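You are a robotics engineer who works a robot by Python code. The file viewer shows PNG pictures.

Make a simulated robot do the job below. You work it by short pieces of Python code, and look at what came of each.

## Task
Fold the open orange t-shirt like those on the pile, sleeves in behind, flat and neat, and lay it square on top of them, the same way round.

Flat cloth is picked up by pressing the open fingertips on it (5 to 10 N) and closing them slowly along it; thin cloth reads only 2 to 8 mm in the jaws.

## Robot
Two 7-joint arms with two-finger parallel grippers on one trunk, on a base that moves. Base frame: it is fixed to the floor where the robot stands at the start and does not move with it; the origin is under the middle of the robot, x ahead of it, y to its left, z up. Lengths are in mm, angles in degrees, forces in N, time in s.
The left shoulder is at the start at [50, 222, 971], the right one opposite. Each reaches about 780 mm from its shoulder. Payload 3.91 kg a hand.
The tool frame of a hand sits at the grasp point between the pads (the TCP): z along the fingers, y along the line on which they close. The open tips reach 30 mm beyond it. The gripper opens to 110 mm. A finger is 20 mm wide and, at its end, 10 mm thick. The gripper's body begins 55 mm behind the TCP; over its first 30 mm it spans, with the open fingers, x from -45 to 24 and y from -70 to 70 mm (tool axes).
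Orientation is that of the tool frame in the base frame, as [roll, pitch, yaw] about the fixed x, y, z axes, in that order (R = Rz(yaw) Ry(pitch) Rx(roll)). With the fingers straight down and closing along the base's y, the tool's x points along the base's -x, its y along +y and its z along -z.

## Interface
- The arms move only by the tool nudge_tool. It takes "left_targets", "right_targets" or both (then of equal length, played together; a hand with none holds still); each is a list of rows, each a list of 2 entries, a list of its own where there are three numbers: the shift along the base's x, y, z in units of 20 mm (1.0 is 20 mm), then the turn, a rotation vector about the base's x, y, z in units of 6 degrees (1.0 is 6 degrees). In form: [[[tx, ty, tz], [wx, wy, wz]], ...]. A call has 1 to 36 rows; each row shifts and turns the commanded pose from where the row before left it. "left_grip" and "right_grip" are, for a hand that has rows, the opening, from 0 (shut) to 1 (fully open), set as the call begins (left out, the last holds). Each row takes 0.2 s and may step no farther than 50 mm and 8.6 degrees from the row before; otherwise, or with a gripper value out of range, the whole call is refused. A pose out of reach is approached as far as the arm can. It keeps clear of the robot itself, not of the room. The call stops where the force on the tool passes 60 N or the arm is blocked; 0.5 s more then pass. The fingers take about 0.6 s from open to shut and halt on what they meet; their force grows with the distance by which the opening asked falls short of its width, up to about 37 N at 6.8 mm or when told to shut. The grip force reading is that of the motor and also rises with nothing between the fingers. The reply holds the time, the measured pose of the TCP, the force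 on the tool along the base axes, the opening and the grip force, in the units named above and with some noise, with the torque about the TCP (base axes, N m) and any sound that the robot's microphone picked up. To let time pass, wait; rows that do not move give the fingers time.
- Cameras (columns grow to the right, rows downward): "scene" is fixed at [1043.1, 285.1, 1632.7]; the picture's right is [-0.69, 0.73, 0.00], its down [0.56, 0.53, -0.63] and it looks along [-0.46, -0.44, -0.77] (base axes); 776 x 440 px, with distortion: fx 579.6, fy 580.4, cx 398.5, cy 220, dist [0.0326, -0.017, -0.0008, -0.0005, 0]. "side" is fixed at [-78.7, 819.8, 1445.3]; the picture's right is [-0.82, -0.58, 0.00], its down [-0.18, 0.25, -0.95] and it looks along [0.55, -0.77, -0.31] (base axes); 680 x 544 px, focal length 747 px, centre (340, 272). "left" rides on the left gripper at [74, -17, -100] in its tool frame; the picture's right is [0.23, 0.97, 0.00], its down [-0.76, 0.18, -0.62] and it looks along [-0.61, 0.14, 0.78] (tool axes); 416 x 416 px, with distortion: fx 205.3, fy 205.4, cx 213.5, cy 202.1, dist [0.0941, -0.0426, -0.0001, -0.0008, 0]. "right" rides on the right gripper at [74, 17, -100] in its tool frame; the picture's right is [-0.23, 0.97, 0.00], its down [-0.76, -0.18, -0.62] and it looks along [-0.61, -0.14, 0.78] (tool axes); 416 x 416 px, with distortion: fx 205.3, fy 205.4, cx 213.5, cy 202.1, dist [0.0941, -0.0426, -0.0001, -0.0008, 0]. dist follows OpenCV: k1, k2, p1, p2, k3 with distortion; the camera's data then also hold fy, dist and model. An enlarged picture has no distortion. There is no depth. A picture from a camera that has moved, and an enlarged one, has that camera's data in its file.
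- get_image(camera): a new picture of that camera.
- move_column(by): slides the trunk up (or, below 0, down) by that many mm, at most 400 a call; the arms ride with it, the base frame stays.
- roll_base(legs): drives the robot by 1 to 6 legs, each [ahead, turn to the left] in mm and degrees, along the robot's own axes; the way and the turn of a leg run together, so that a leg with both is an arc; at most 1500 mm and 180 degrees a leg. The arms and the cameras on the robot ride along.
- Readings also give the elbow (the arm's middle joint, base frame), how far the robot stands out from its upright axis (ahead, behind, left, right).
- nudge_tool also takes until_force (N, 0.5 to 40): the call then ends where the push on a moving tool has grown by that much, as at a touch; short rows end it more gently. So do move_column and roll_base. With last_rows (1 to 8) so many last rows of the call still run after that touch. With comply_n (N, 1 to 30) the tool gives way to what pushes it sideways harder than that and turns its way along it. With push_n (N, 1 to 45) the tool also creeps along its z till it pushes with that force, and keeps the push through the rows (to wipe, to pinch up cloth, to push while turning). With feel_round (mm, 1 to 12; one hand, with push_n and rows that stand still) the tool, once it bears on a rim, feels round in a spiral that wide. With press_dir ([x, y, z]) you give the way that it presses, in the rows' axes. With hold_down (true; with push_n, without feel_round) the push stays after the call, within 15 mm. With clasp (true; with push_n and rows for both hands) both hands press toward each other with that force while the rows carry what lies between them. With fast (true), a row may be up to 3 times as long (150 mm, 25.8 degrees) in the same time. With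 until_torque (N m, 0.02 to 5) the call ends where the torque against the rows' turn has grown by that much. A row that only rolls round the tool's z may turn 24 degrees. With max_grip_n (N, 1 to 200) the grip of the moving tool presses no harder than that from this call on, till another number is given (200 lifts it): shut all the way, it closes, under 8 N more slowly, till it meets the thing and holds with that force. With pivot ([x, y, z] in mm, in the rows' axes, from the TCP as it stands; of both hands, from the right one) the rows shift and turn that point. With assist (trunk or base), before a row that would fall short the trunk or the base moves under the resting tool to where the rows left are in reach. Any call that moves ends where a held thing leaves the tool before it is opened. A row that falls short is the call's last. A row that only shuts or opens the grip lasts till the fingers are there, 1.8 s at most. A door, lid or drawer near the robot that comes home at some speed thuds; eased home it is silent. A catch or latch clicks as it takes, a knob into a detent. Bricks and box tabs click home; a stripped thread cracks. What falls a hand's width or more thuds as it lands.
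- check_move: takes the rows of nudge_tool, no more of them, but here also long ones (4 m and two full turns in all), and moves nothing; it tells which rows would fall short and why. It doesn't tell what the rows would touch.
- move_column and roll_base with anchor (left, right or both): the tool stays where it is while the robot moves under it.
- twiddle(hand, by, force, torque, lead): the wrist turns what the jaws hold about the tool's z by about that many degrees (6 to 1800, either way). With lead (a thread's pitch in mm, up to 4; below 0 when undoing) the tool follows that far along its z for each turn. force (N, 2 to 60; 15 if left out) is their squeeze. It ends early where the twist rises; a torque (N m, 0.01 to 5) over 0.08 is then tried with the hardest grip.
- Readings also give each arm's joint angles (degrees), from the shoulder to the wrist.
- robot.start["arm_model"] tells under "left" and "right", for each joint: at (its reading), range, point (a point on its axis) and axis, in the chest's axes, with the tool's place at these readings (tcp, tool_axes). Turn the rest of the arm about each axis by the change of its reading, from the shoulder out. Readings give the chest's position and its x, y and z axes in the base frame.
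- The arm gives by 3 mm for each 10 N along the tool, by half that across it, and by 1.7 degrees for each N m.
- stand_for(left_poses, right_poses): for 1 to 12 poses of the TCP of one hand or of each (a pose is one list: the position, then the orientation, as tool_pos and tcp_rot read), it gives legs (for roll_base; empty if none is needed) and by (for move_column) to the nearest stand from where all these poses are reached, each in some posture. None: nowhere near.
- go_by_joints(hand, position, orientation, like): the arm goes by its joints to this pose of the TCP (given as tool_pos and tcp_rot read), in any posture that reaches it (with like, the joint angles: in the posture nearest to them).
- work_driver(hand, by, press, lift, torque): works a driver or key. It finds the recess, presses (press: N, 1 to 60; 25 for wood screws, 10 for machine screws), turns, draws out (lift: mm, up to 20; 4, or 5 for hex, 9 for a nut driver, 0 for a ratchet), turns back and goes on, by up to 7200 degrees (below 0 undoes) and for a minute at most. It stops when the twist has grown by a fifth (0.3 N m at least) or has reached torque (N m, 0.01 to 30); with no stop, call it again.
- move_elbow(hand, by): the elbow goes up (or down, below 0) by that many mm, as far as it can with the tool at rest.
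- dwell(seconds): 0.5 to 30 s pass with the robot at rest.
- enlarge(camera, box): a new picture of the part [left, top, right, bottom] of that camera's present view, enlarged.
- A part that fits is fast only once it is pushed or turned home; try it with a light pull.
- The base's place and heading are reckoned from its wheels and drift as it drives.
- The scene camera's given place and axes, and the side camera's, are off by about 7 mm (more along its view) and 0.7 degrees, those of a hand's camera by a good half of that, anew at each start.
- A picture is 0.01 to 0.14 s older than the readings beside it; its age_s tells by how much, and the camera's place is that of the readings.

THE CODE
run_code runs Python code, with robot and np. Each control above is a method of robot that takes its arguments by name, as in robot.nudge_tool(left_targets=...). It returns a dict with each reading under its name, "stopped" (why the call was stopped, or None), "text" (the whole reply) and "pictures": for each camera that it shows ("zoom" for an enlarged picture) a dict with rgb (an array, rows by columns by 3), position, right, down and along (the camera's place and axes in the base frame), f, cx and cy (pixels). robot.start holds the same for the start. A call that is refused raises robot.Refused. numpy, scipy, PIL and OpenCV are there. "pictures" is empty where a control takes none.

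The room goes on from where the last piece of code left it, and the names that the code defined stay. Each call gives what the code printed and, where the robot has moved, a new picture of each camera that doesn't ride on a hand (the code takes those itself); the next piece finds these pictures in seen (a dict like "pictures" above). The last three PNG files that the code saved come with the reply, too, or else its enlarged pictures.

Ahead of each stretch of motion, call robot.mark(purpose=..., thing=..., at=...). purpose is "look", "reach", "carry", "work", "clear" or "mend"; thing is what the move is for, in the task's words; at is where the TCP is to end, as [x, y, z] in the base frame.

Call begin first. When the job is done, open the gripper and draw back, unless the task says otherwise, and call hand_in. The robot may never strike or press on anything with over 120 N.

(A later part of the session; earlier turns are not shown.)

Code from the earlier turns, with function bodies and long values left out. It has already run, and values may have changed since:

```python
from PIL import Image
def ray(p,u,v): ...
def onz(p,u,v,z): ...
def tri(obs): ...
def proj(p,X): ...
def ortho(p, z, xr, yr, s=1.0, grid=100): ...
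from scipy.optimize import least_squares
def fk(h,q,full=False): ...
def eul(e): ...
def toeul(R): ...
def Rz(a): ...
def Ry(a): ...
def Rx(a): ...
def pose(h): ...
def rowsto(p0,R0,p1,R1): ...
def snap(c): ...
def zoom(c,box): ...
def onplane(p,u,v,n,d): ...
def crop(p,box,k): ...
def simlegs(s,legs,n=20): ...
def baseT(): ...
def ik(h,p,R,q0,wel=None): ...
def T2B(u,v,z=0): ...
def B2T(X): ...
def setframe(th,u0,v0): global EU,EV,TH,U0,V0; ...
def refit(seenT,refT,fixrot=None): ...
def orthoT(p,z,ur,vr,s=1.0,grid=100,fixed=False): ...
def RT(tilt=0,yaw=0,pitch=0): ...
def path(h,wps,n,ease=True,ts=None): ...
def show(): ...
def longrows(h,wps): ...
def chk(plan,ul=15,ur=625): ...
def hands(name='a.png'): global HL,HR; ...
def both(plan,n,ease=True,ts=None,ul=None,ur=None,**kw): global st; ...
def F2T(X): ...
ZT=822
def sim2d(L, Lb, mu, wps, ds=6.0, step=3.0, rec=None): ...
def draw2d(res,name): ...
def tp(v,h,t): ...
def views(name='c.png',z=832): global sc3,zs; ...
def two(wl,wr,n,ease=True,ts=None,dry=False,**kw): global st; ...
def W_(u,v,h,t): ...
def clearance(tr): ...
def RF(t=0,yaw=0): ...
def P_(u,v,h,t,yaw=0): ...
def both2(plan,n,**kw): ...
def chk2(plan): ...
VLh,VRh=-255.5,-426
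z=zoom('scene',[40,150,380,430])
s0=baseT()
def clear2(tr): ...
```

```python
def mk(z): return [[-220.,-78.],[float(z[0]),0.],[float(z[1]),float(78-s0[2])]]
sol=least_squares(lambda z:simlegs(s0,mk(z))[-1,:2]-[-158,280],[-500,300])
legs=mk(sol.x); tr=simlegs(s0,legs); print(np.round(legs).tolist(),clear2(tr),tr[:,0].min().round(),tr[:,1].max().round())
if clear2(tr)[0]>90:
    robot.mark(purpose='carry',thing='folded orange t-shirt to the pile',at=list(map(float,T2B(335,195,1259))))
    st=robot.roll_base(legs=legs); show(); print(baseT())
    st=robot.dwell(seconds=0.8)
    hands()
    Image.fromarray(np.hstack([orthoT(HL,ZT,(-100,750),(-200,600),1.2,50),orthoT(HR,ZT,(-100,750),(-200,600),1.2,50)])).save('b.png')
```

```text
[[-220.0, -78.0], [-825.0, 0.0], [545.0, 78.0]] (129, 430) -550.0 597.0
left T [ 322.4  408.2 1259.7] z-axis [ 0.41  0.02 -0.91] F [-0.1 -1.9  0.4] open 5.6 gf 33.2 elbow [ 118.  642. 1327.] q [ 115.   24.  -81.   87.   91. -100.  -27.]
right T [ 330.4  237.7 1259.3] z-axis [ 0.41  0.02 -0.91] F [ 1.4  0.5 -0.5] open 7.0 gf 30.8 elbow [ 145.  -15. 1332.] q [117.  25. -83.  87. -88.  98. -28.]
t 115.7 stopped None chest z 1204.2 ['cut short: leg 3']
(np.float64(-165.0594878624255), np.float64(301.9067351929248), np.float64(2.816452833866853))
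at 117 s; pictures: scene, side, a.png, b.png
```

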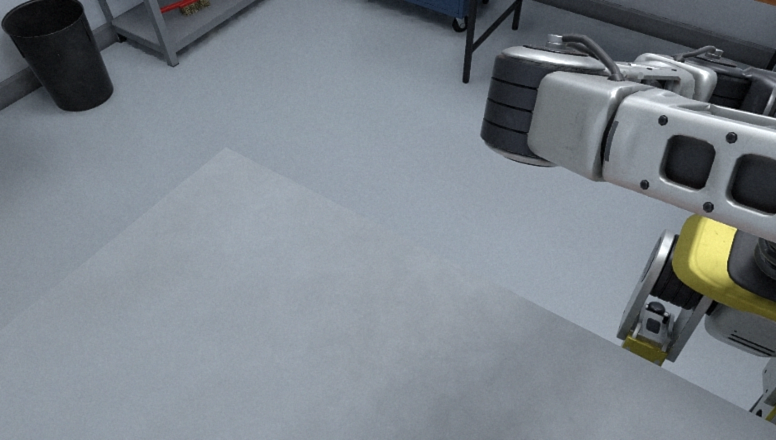

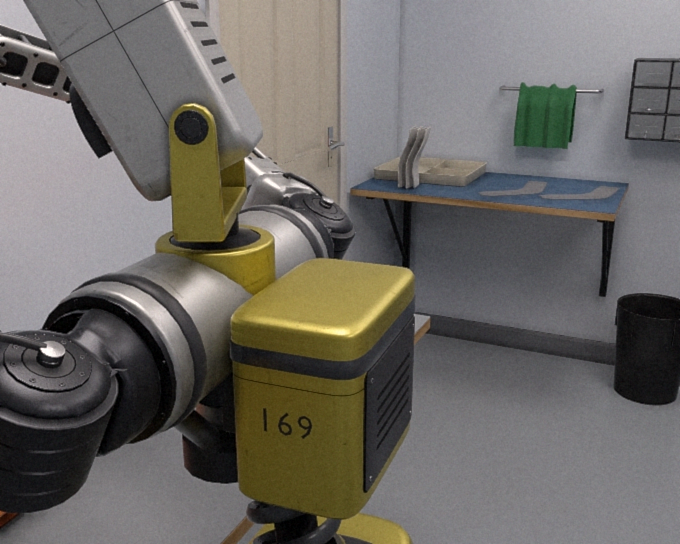

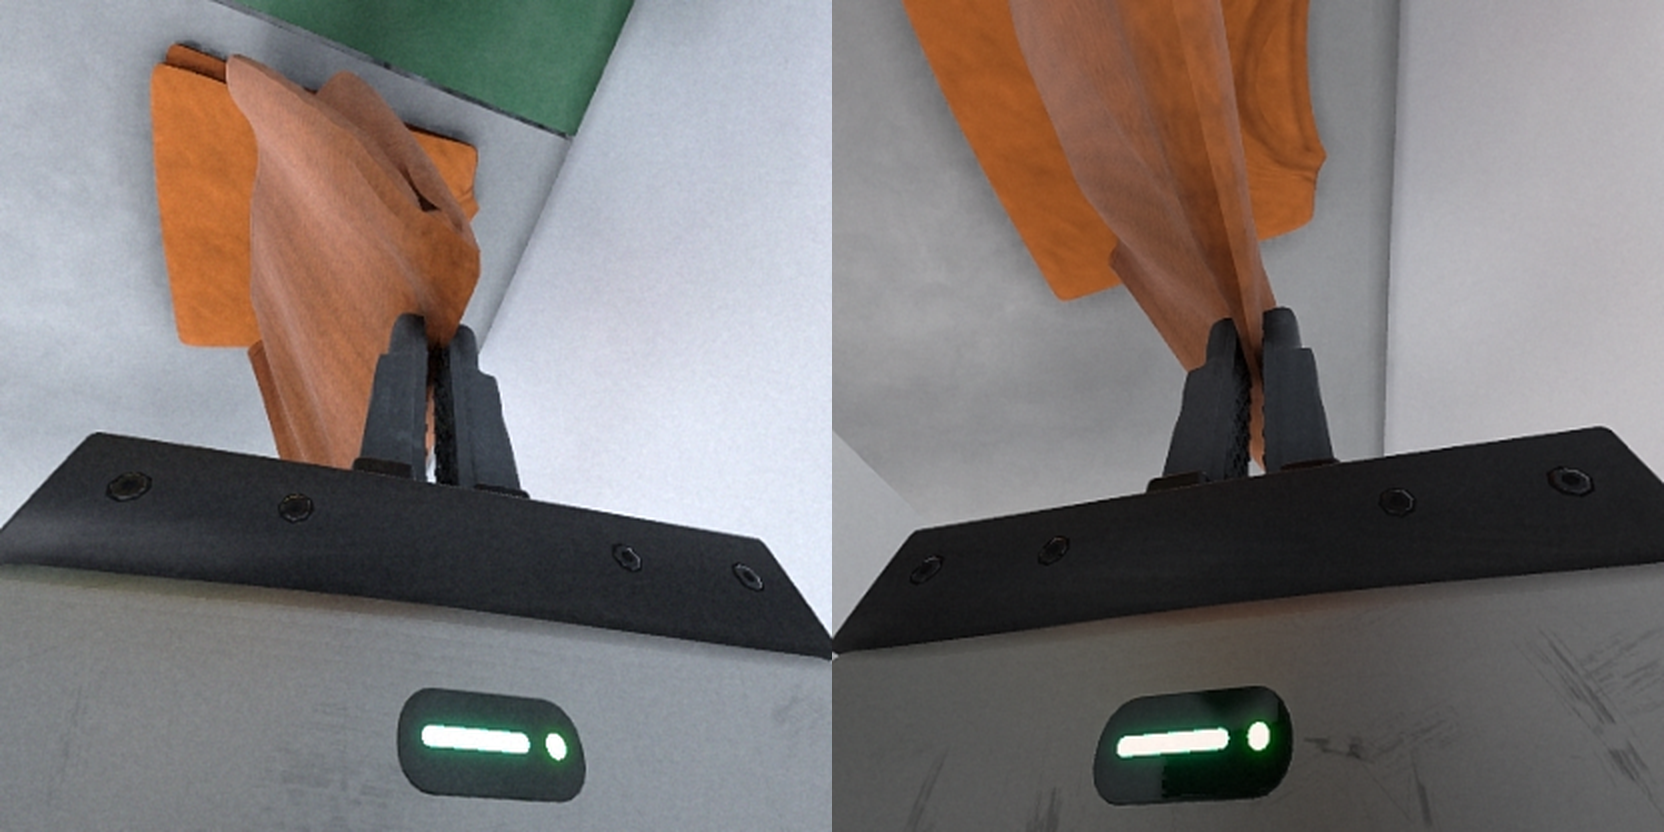

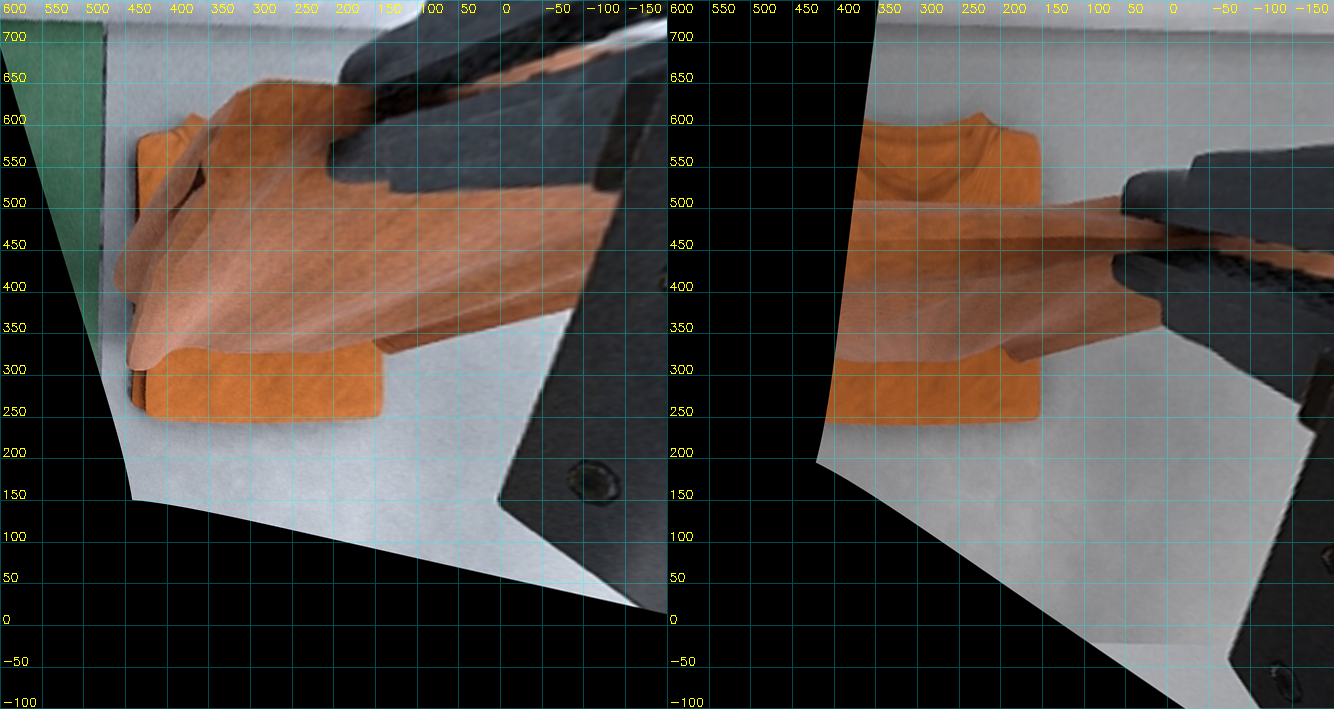

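```python
zl=zoom('left',[60,5,260,205]); zr=zoom('right',[70,0,270,200])
PL2,PR2=zl,zr
Image.fromarray(np.hstack([zl['rgb'],zr['rgb']])).resize((1664,832),Image.LANCZOS).save('a.png')
Image.fromarray(np.hstack([orthoT(zl,860,(200,740),(100,500),0.6,20),orthoT(zr,860,(200,740),(100,500),0.6,20)])).save('b.png')
```

```text
at 118 s; pictures: a.png, b.png
```

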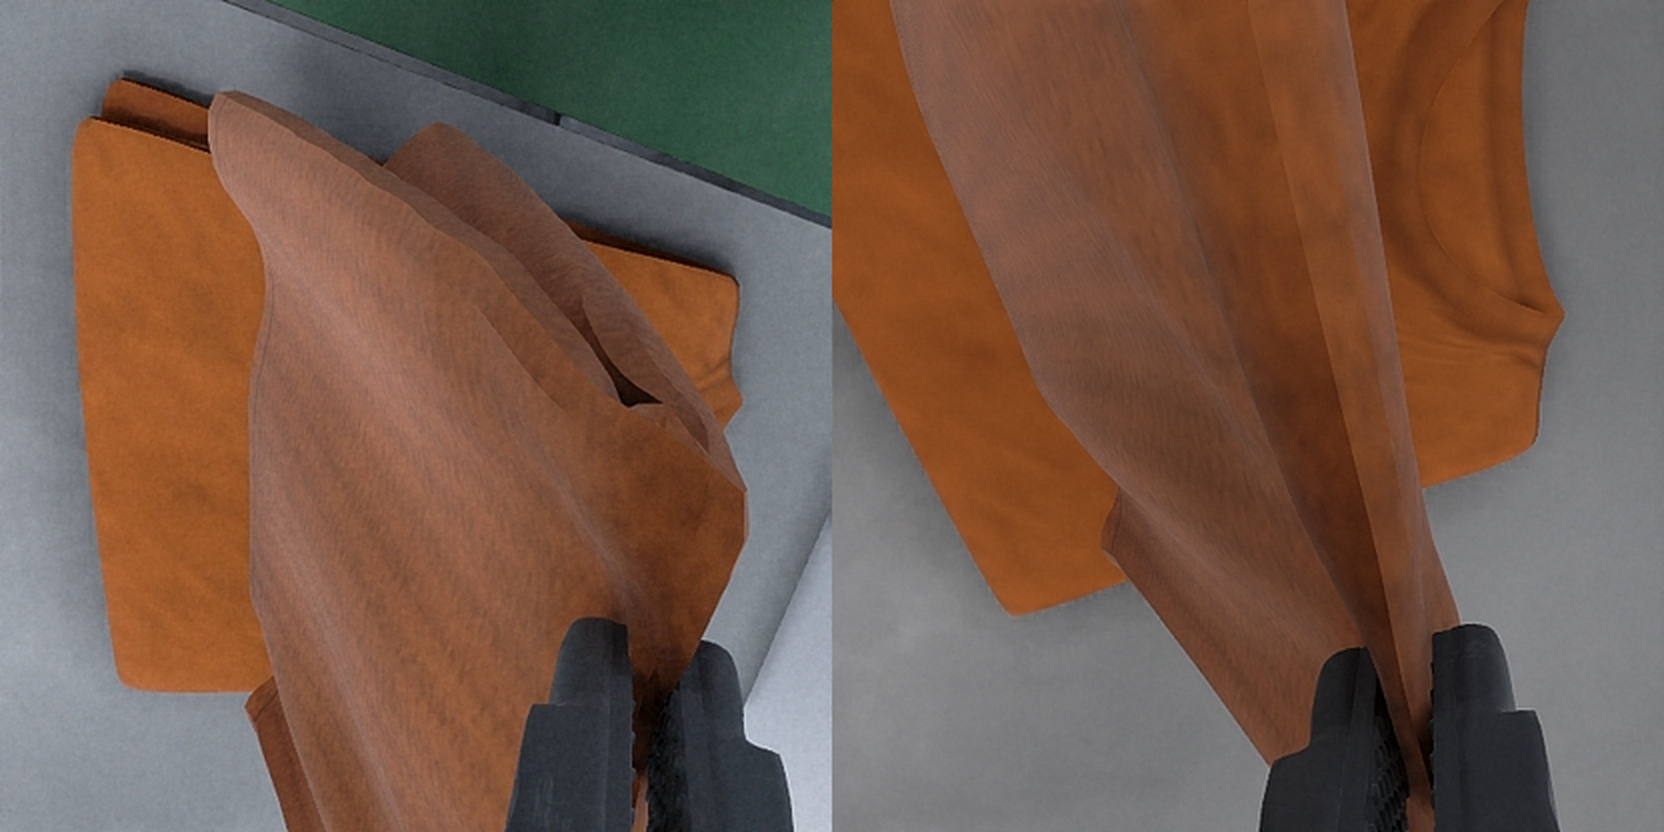

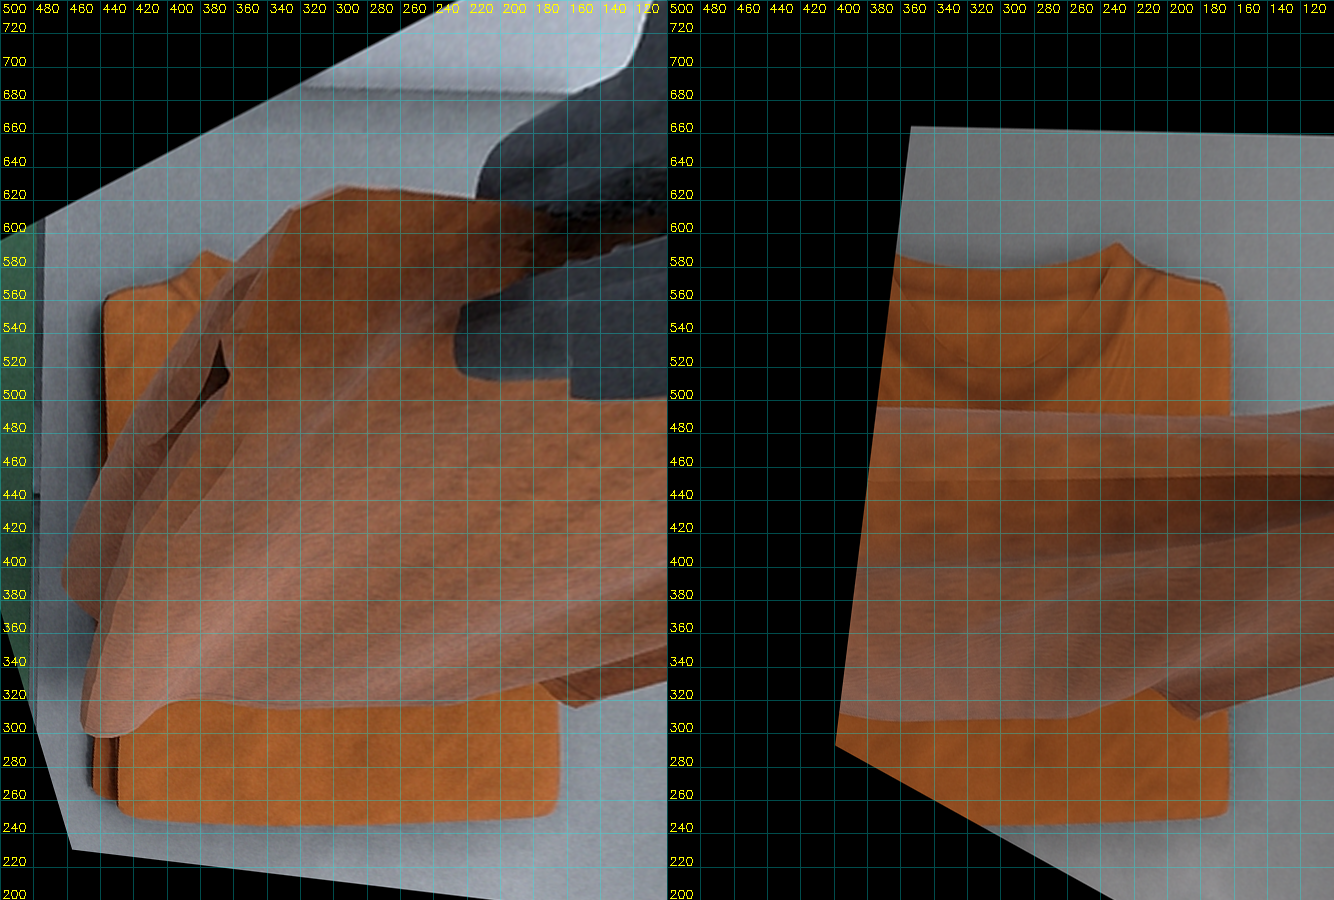

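```python
X,e=tri([(zl,247/2,708/2),(zr,271/2,545/2)]); print('hem right corner',B2T(X).round(),e)
X,e=tri([(zl,122/2,687/2),(zr,183/2,613/2)]); print('pile corner',B2T(X).round(),e)
for nm,uv in[('hem left',(225,95)),('hem mid',(252,450)),('collar half left',(435,125))]: print(nm,B2T(onz(zl,uv[0]/2,uv[1]/2,933)).round())
for h in('left','right'):
    p,R=pose(h); print(h,'tips',B2T(p+30*R.as_matrix()[:,2]).round())
YAW=0.5; VC=301
def PP(side,u,h,t): return P_(u-side*85*np.sin(np.radians(YAW)),VC+side*85.3+(u-420)*np.sin(np.radians(YAW)),h,t,YAW)
def lay(plan,n,**kw): return two([PP(1,*p) for p in plan],[PP(-1,*p) for p in plan],n,**kw)
def chk3(plan): return robot.check_move(left_targets=longrows('left',[PP(1,*p) for p in plan]),right_targets=longrows('right',[PP(-1,*p) for p in plan]))['text']
for uf,tf in[(610,55),(625,55),(625,65),(640,70)]:
    print(uf,tf,chk3([(uf,395,tf),(uf-12,335,tf),(480,235,55),(370,140,54),(270,60,54),(225,72,50),(215,160,30)])[:330])
```

```text
hem right corner [309. 203. 934.] [0.2, 0.2]
pile corner [253. 163. 853.] [1.0, 1.0]
hem left [298. 454. 933.]
hem mid [309. 334. 933.]
collar half left [370. 464. 933.]
left tips [ 335.  409. 1232.]
right tips [ 343.  239. 1232.]
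610 55 left hand would fall short: row 1 (row 1: the arm is stretched; short by 3.0 mm and 0.0 degrees; another posture of the arm reaches the last pose; with assist the robot looks for a place from which the rows are in reach)
625 55 left hand would fall short: row 1, 2 (row 1: the arm is stretched; short by 25.0 mm and 3.0 degrees; another posture of the arm reaches the last pose; with assist the robot looks for a place from which the rows are in reach)
625 65 every row is in reach
640 70 every row is in reach
at 118 s; pictures: scene, side
```

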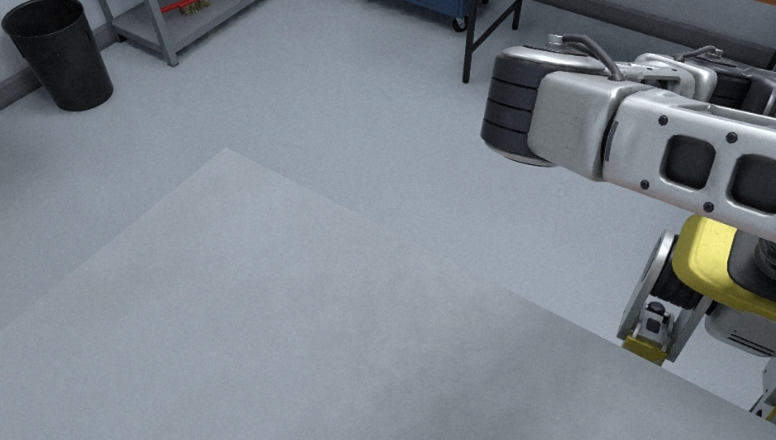

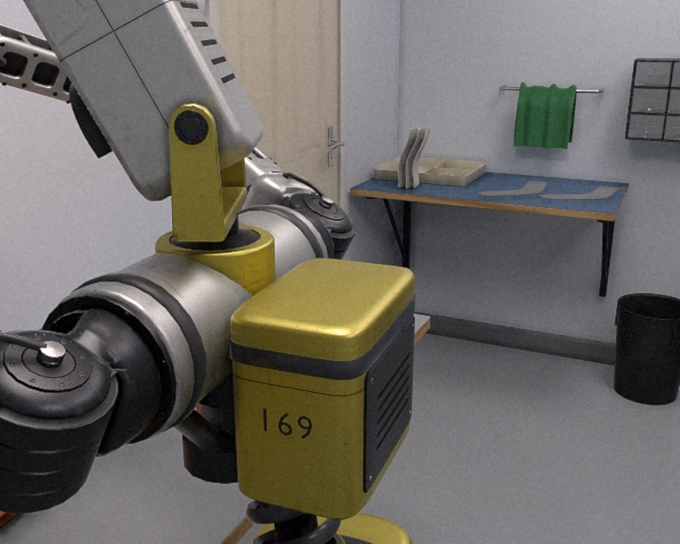

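```python
robot.mark(purpose='carry',thing='folded orange t-shirt onto the pile',at=list(map(float,T2B(245,216,900))))
lay([(470,408,45),(603,385,64)],18)
st=robot.dwell(seconds=0.5)
hands()
Image.fromarray(np.hstack([orthoT(HL,900,(200,740),(100,500),0.6,20),orthoT(HR,900,(200,740),(100,500),0.6,20)])).save('b.png')
```

```text
left T [ 574.9  388.2 1219.7] z-axis [ 0.9   0.01 -0.44] F [-1.9 -2.3 -0.4] open 5.6 gf 32.9 elbow [ 166.  544. 1260.] q [101.   5. -90.  44.  52. -50. -38.]
right T [ 576.1  216.2 1220.8] z-axis [ 0.9   0.01 -0.44] F [-0.8  0.6  3.3] open 6.6 gf 30.3 elbow [ 182.   35. 1266.] q [ 103.   16.  -93.   55. -130.   53.  -33.]
t 123.2 stopped None chest z 1203.3 ["left joints allow a turn about the tool's z of: [140.0, -250.0]", "right joints allow a turn about the tool's z of: [220.0, -150.0]"]
at 124 s; pictures: scene, side, a.png, b.png
```

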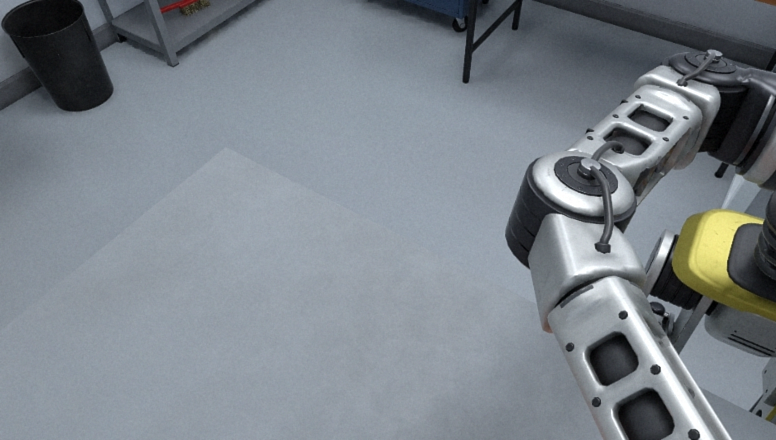

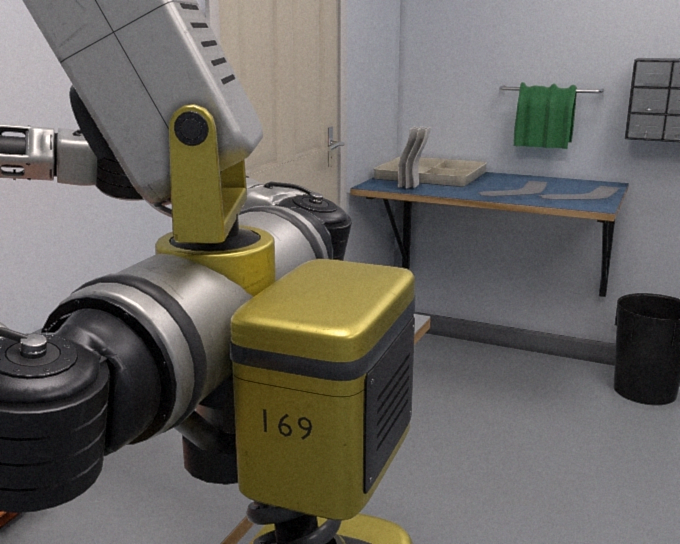

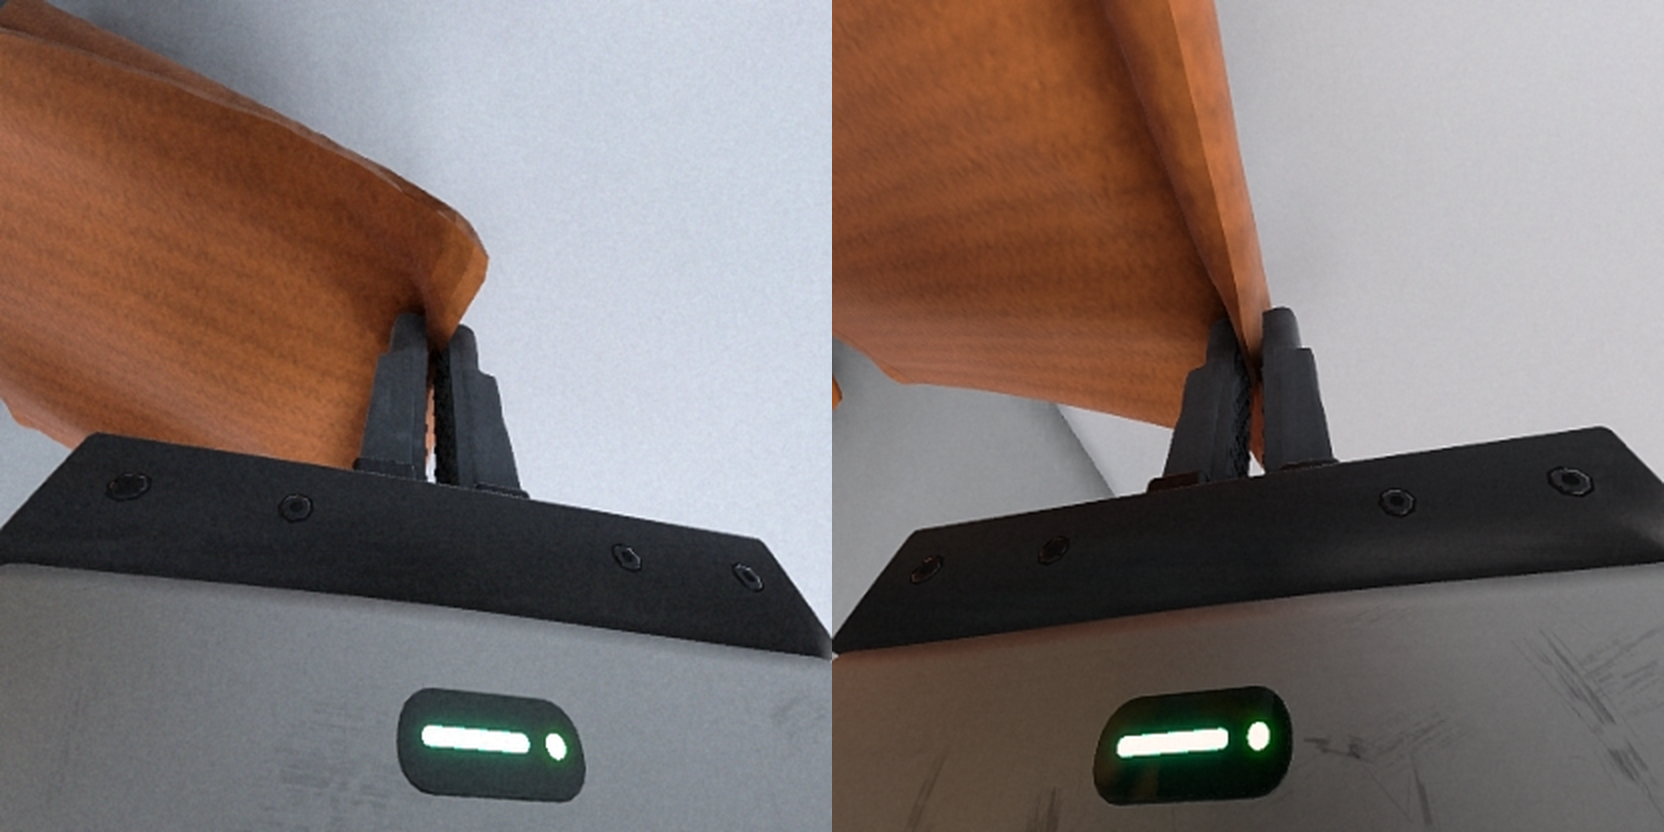

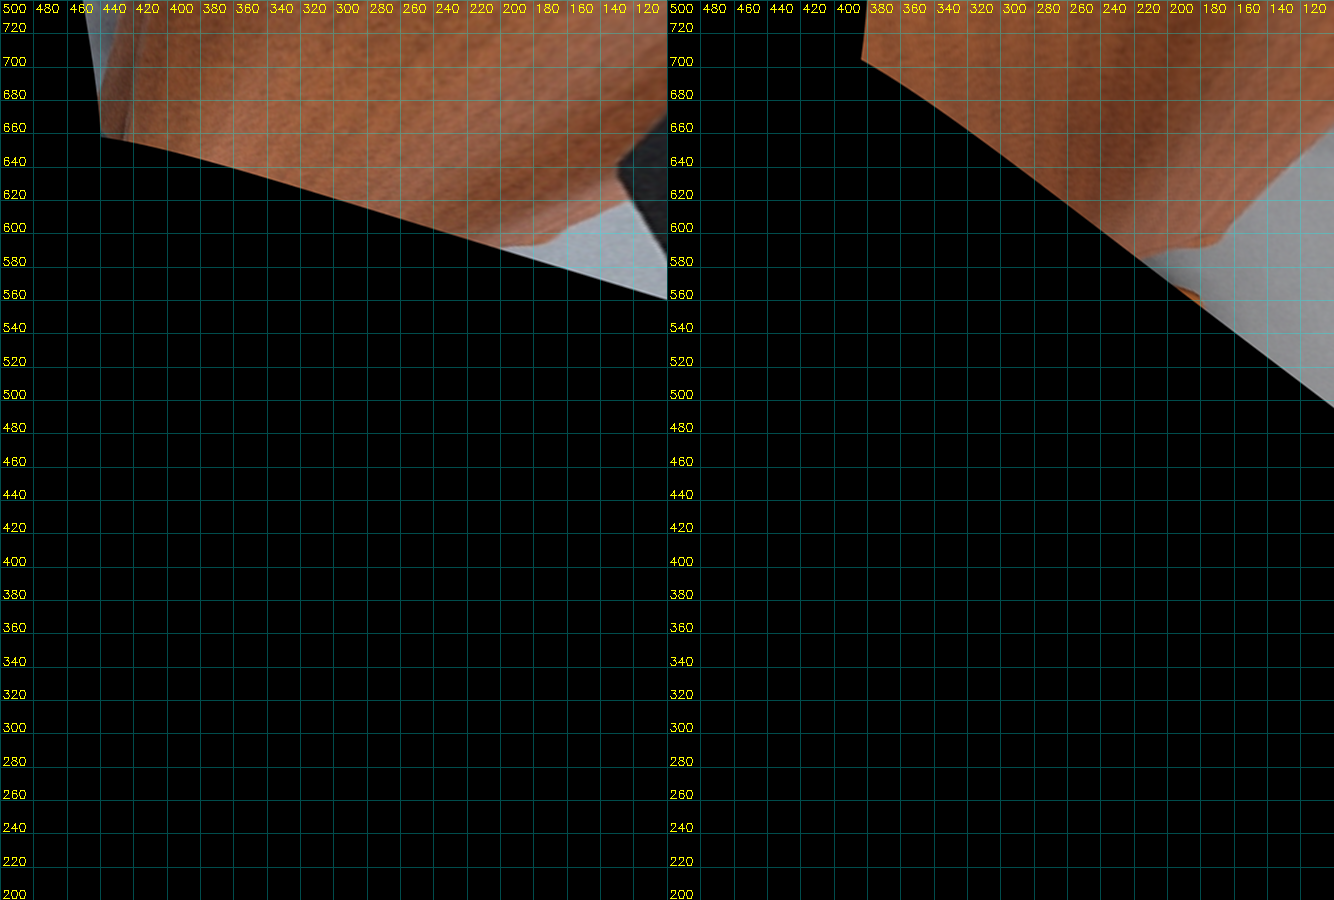

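```python
lay([(596,344,62),(545,299,58),(465,226,53),(392,160,50)],22)
hands()
Image.fromarray(np.hstack([orthoT(HL,870,(200,740),(100,500),0.6,20),orthoT(HR,870,(200,740),(100,500),0.6,20)])).save('b.png')
```

```text
left T [ 368.7  386.1 1002. ] z-axis [ 0.77  0.01 -0.64] F [ 0.4 -1.8  1.5] open 5.6 gf 32.9 elbow [ 142.  655. 1186.] q [  87.   27. -102.  106.   32.  -73.    2.]
right T [ 369.1  215.8 1001.3] z-axis [ 0.76  0.01 -0.65] F [0.5 0.4 1.3] open 6.6 gf 30.3 elbow [ 157.  -60. 1189.] q [  87.   35. -103.  111. -149.   74.    4.]
t 129.4 stopped None chest z 1205.1 ["left joints allow a turn about the tool's z of: [210.0, -240.0]", "right joints allow a turn about the tool's z of: [190.0, -210.0]"]
at 129 s; pictures: scene, side, a.png, b.png
```

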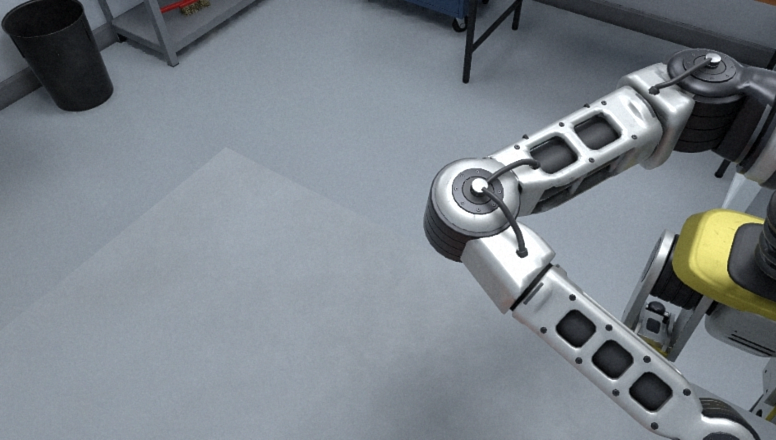

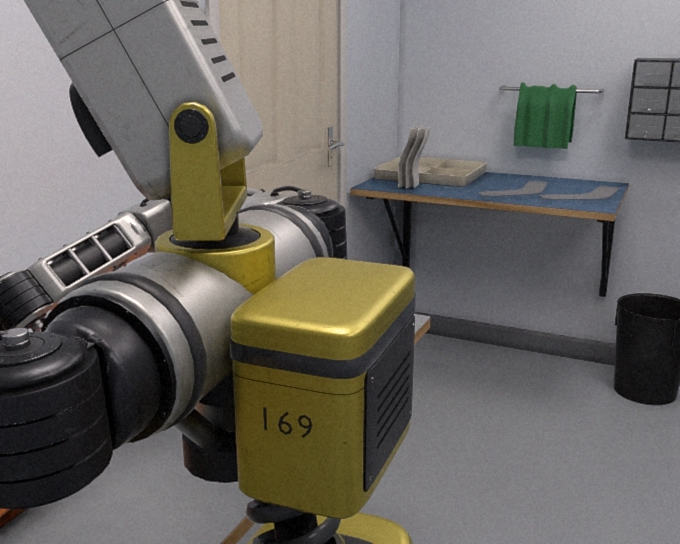

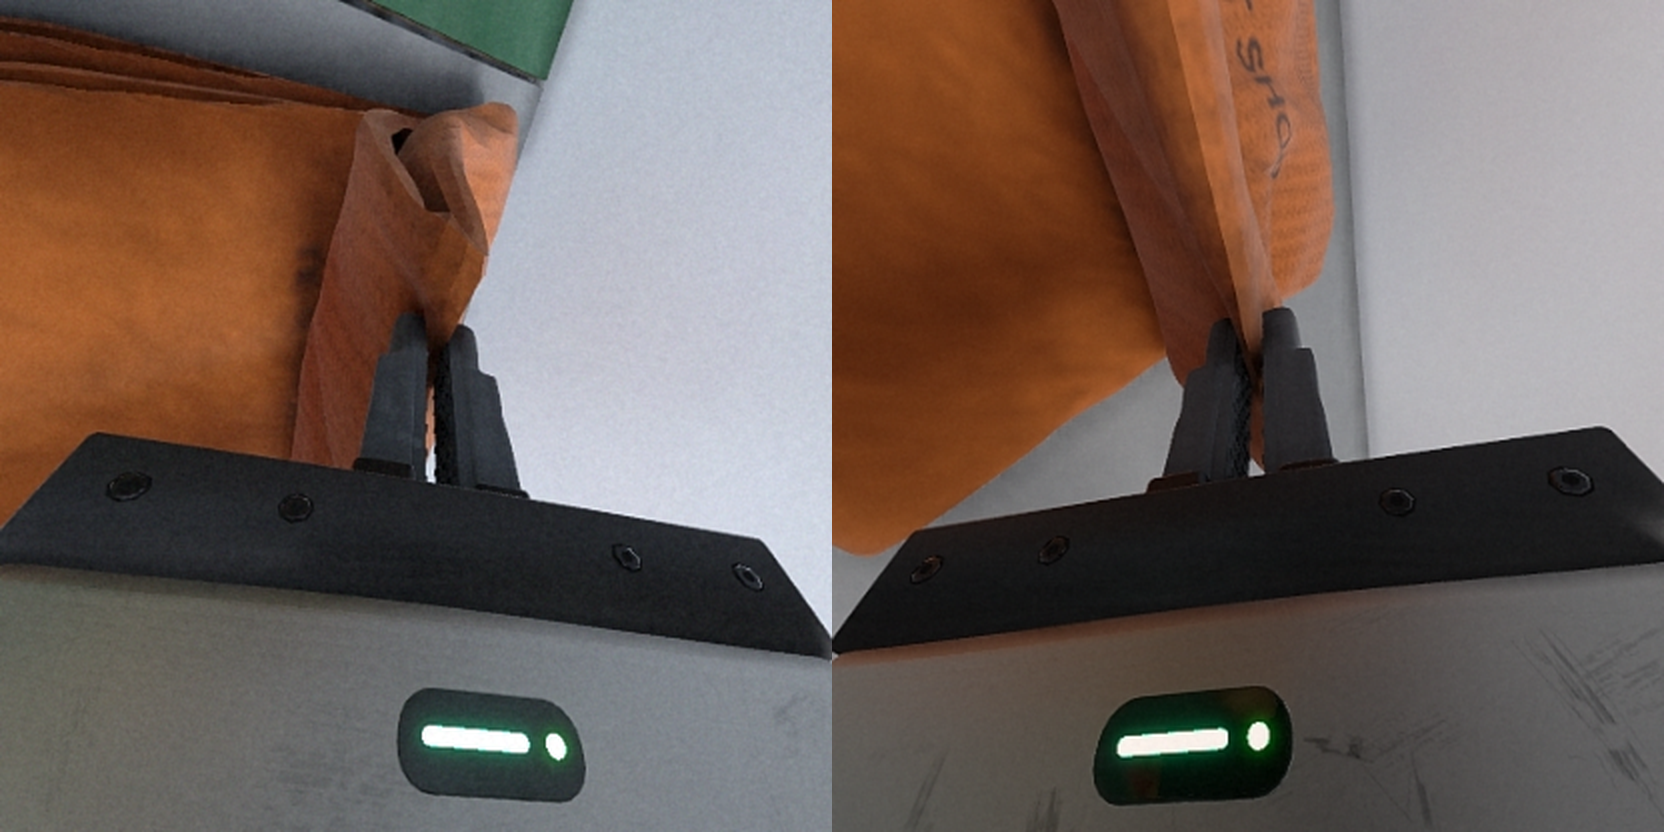

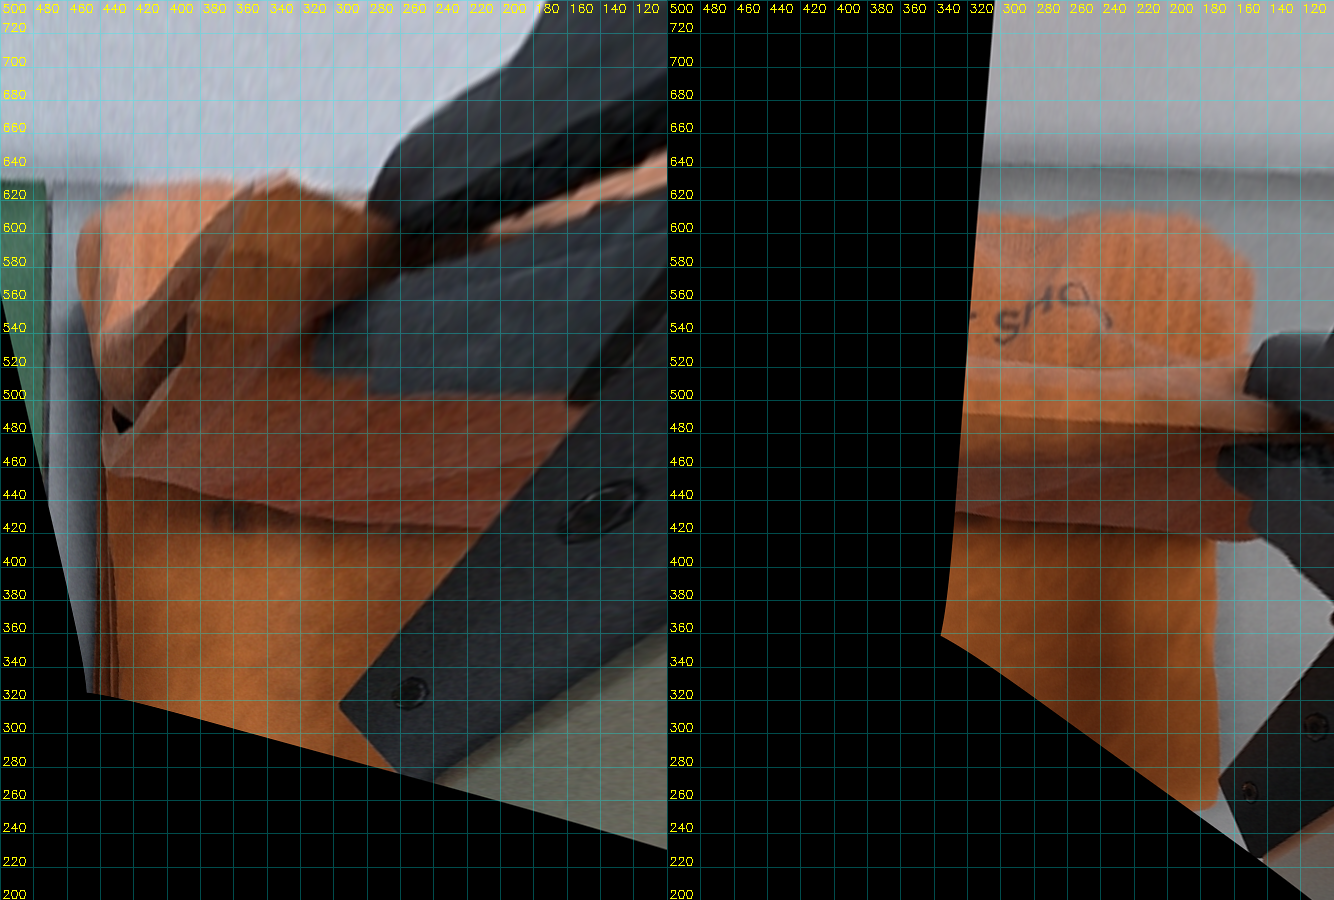

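```python
lay([(335,112,52),(276,70,53)],11)
hands()
zl=zoom('left',[20,20,330,330]); zr=zoom('right',[20,0,330,310])
Image.fromarray(np.hstack([orthoT(HL,880,(200,740),(100,500),0.6,20),orthoT(HR,880,(200,740),(100,500),0.6,20)])).save('b.png')
```

```text
left T [250.6 384.4 909.4] z-axis [ 0.8   0.01 -0.6 ] F [ 2.1 -0.7  2.2] open 5.6 gf 32.9 elbow [ 129.  654. 1119.] q [  74.   26. -114.  121.    8.  -88.   20.]
right T [254.  213.9 910. ] z-axis [ 0.8  0.  -0.6] F [-0.7  0.9  1.9] open 6.6 gf 29.7 elbow [ 183.    5. 1208.] q [  94.   20. -136.  125. -164.   84.   44.]
t 132.2 stopped None chest z 1204.2 ["left joints allow a turn about the tool's z of: [230.0, -220.0]", "right joints allow a turn about the tool's z of: [130.0, -230.0]"]
at 132 s; pictures: scene, side, a.png, b.png
```

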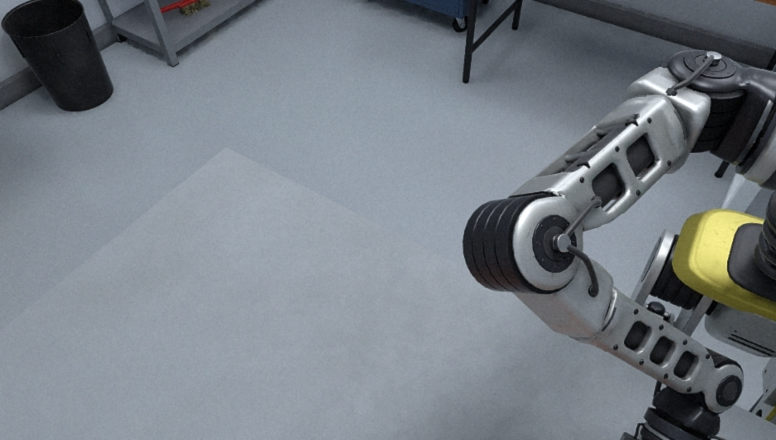

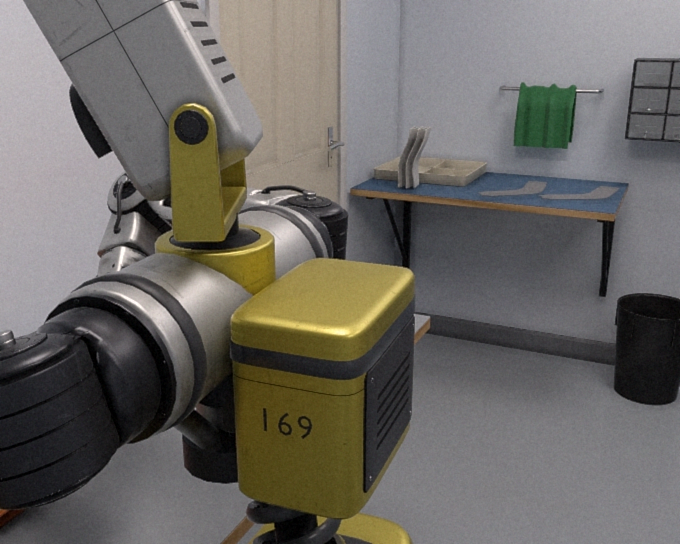

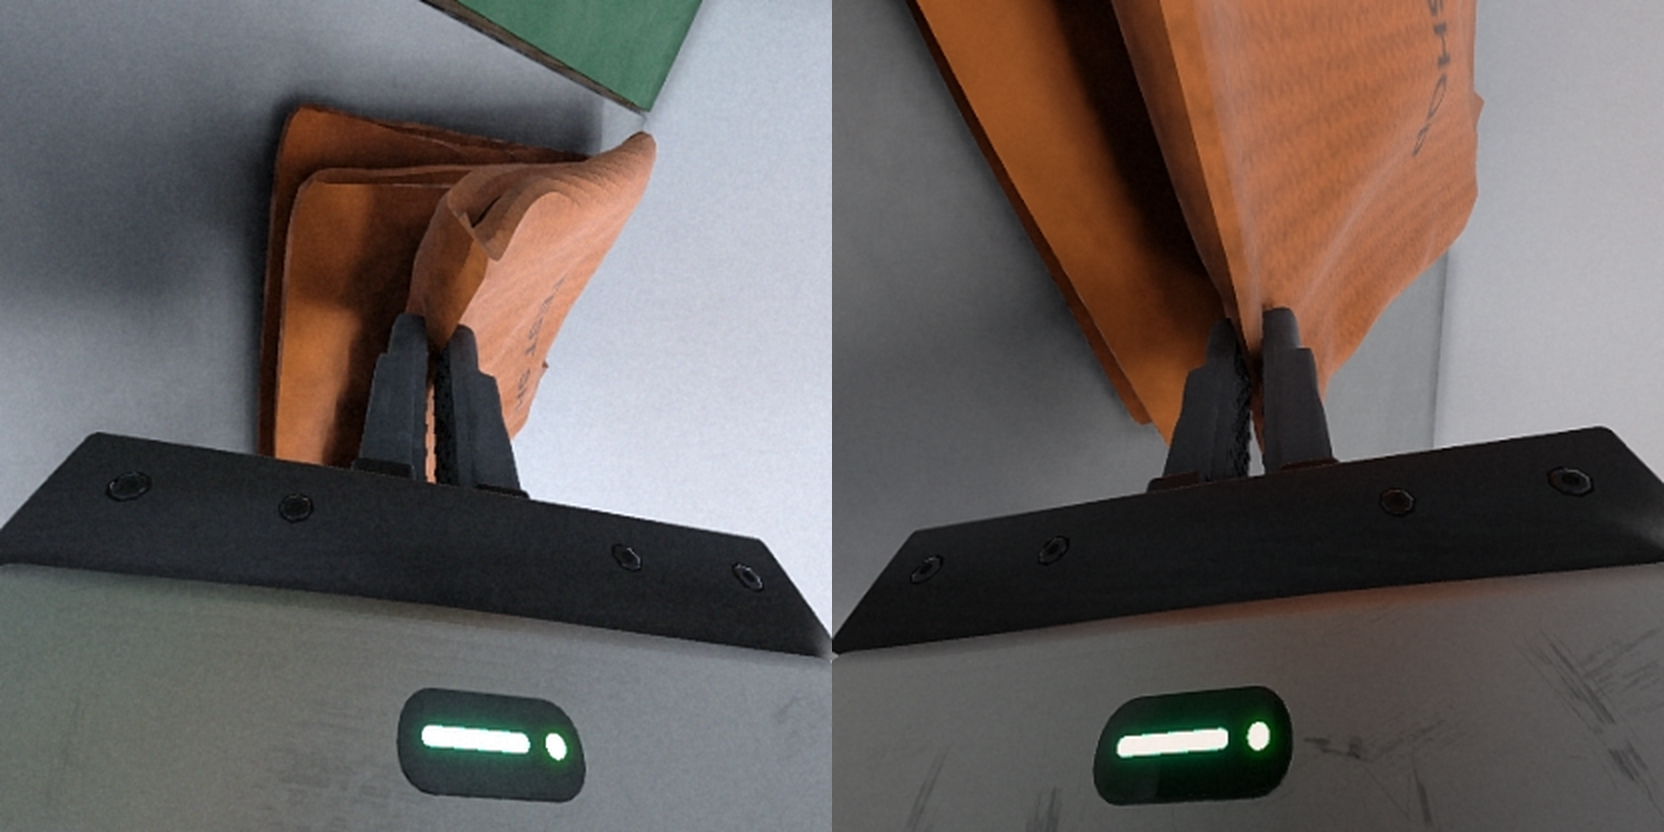

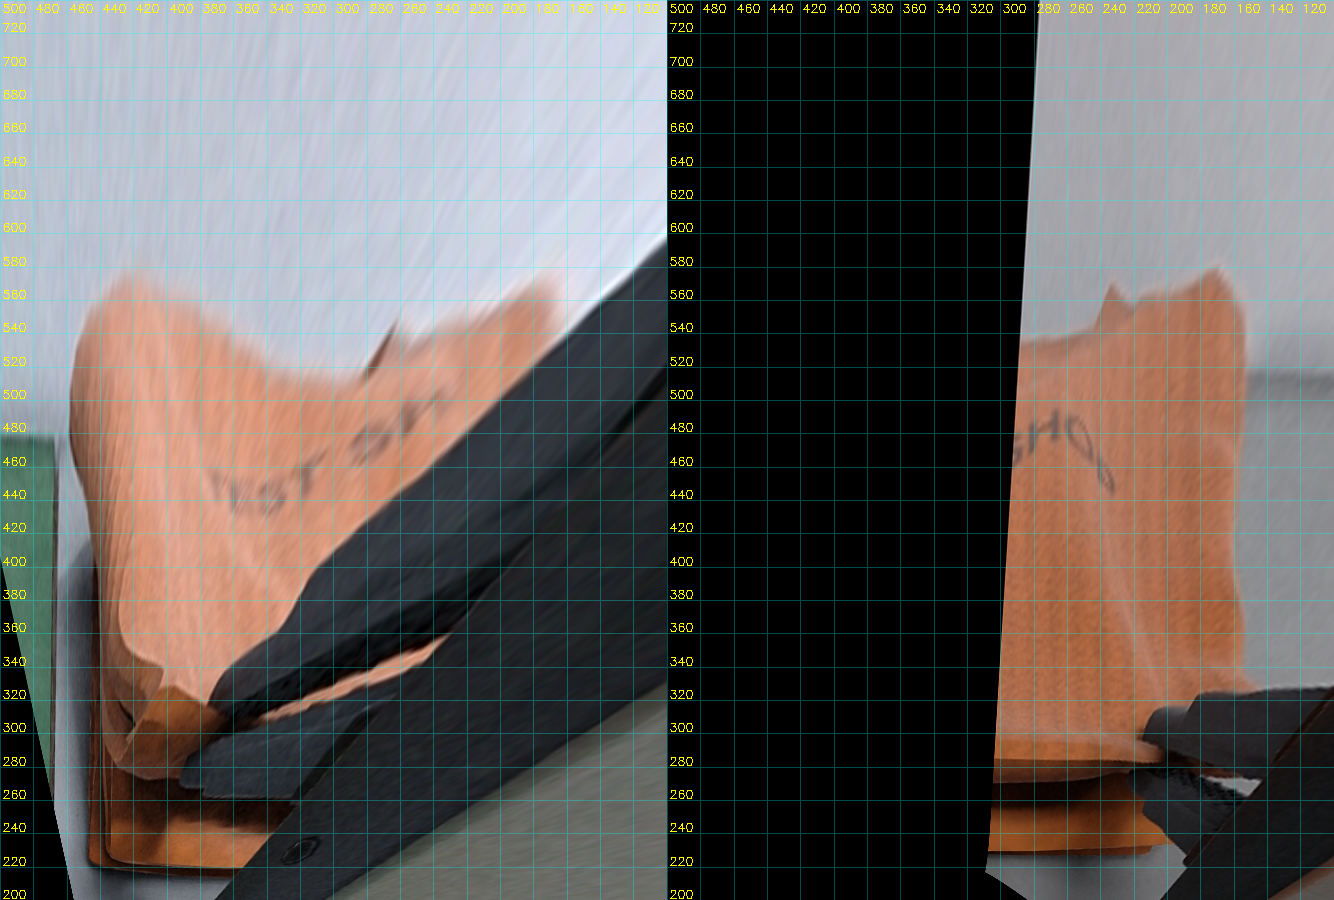

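```python
X,e=tri([(HL,549/2,366/2),(HR,652/2,100/2)]); print('collar tip right',B2T(X).round(),e)
X,e=tri([(HL,310/2,177/2),(PL2,88/2,120/2)]); print('pile top near-left corner',B2T(X).round(),e)
X,e=tri([(HL,298/2,108/2),(PL2,118/2,78/2)]); print('pile bottom near-left corner',B2T(X).round(),e)
X,e=tri([(HL,515/2,438/2),(HR,645/2,197/2)]); print('right shoulder',B2T(X).round(),e)
zl=zoom('left',[170,40,350,220]); zr=zoom('right',[190,0,370,180])
Image.fromarray(np.hstack([zl['rgb'],zr['rgb']])).resize((1664,832),Image.LANCZOS).save('a.png')
```

```text
collar tip right [620. 227. 867.] [0.2, 0.2]
pile top near-left corner [255. 427. 850.] [0.5, 0.5]
pile bottom near-left corner [267. 441. 830.] [1.4, 1.4]
right shoulder [520. 185. 892.] [4.0, 4.0]
at 132 s; pictures: a.png
```

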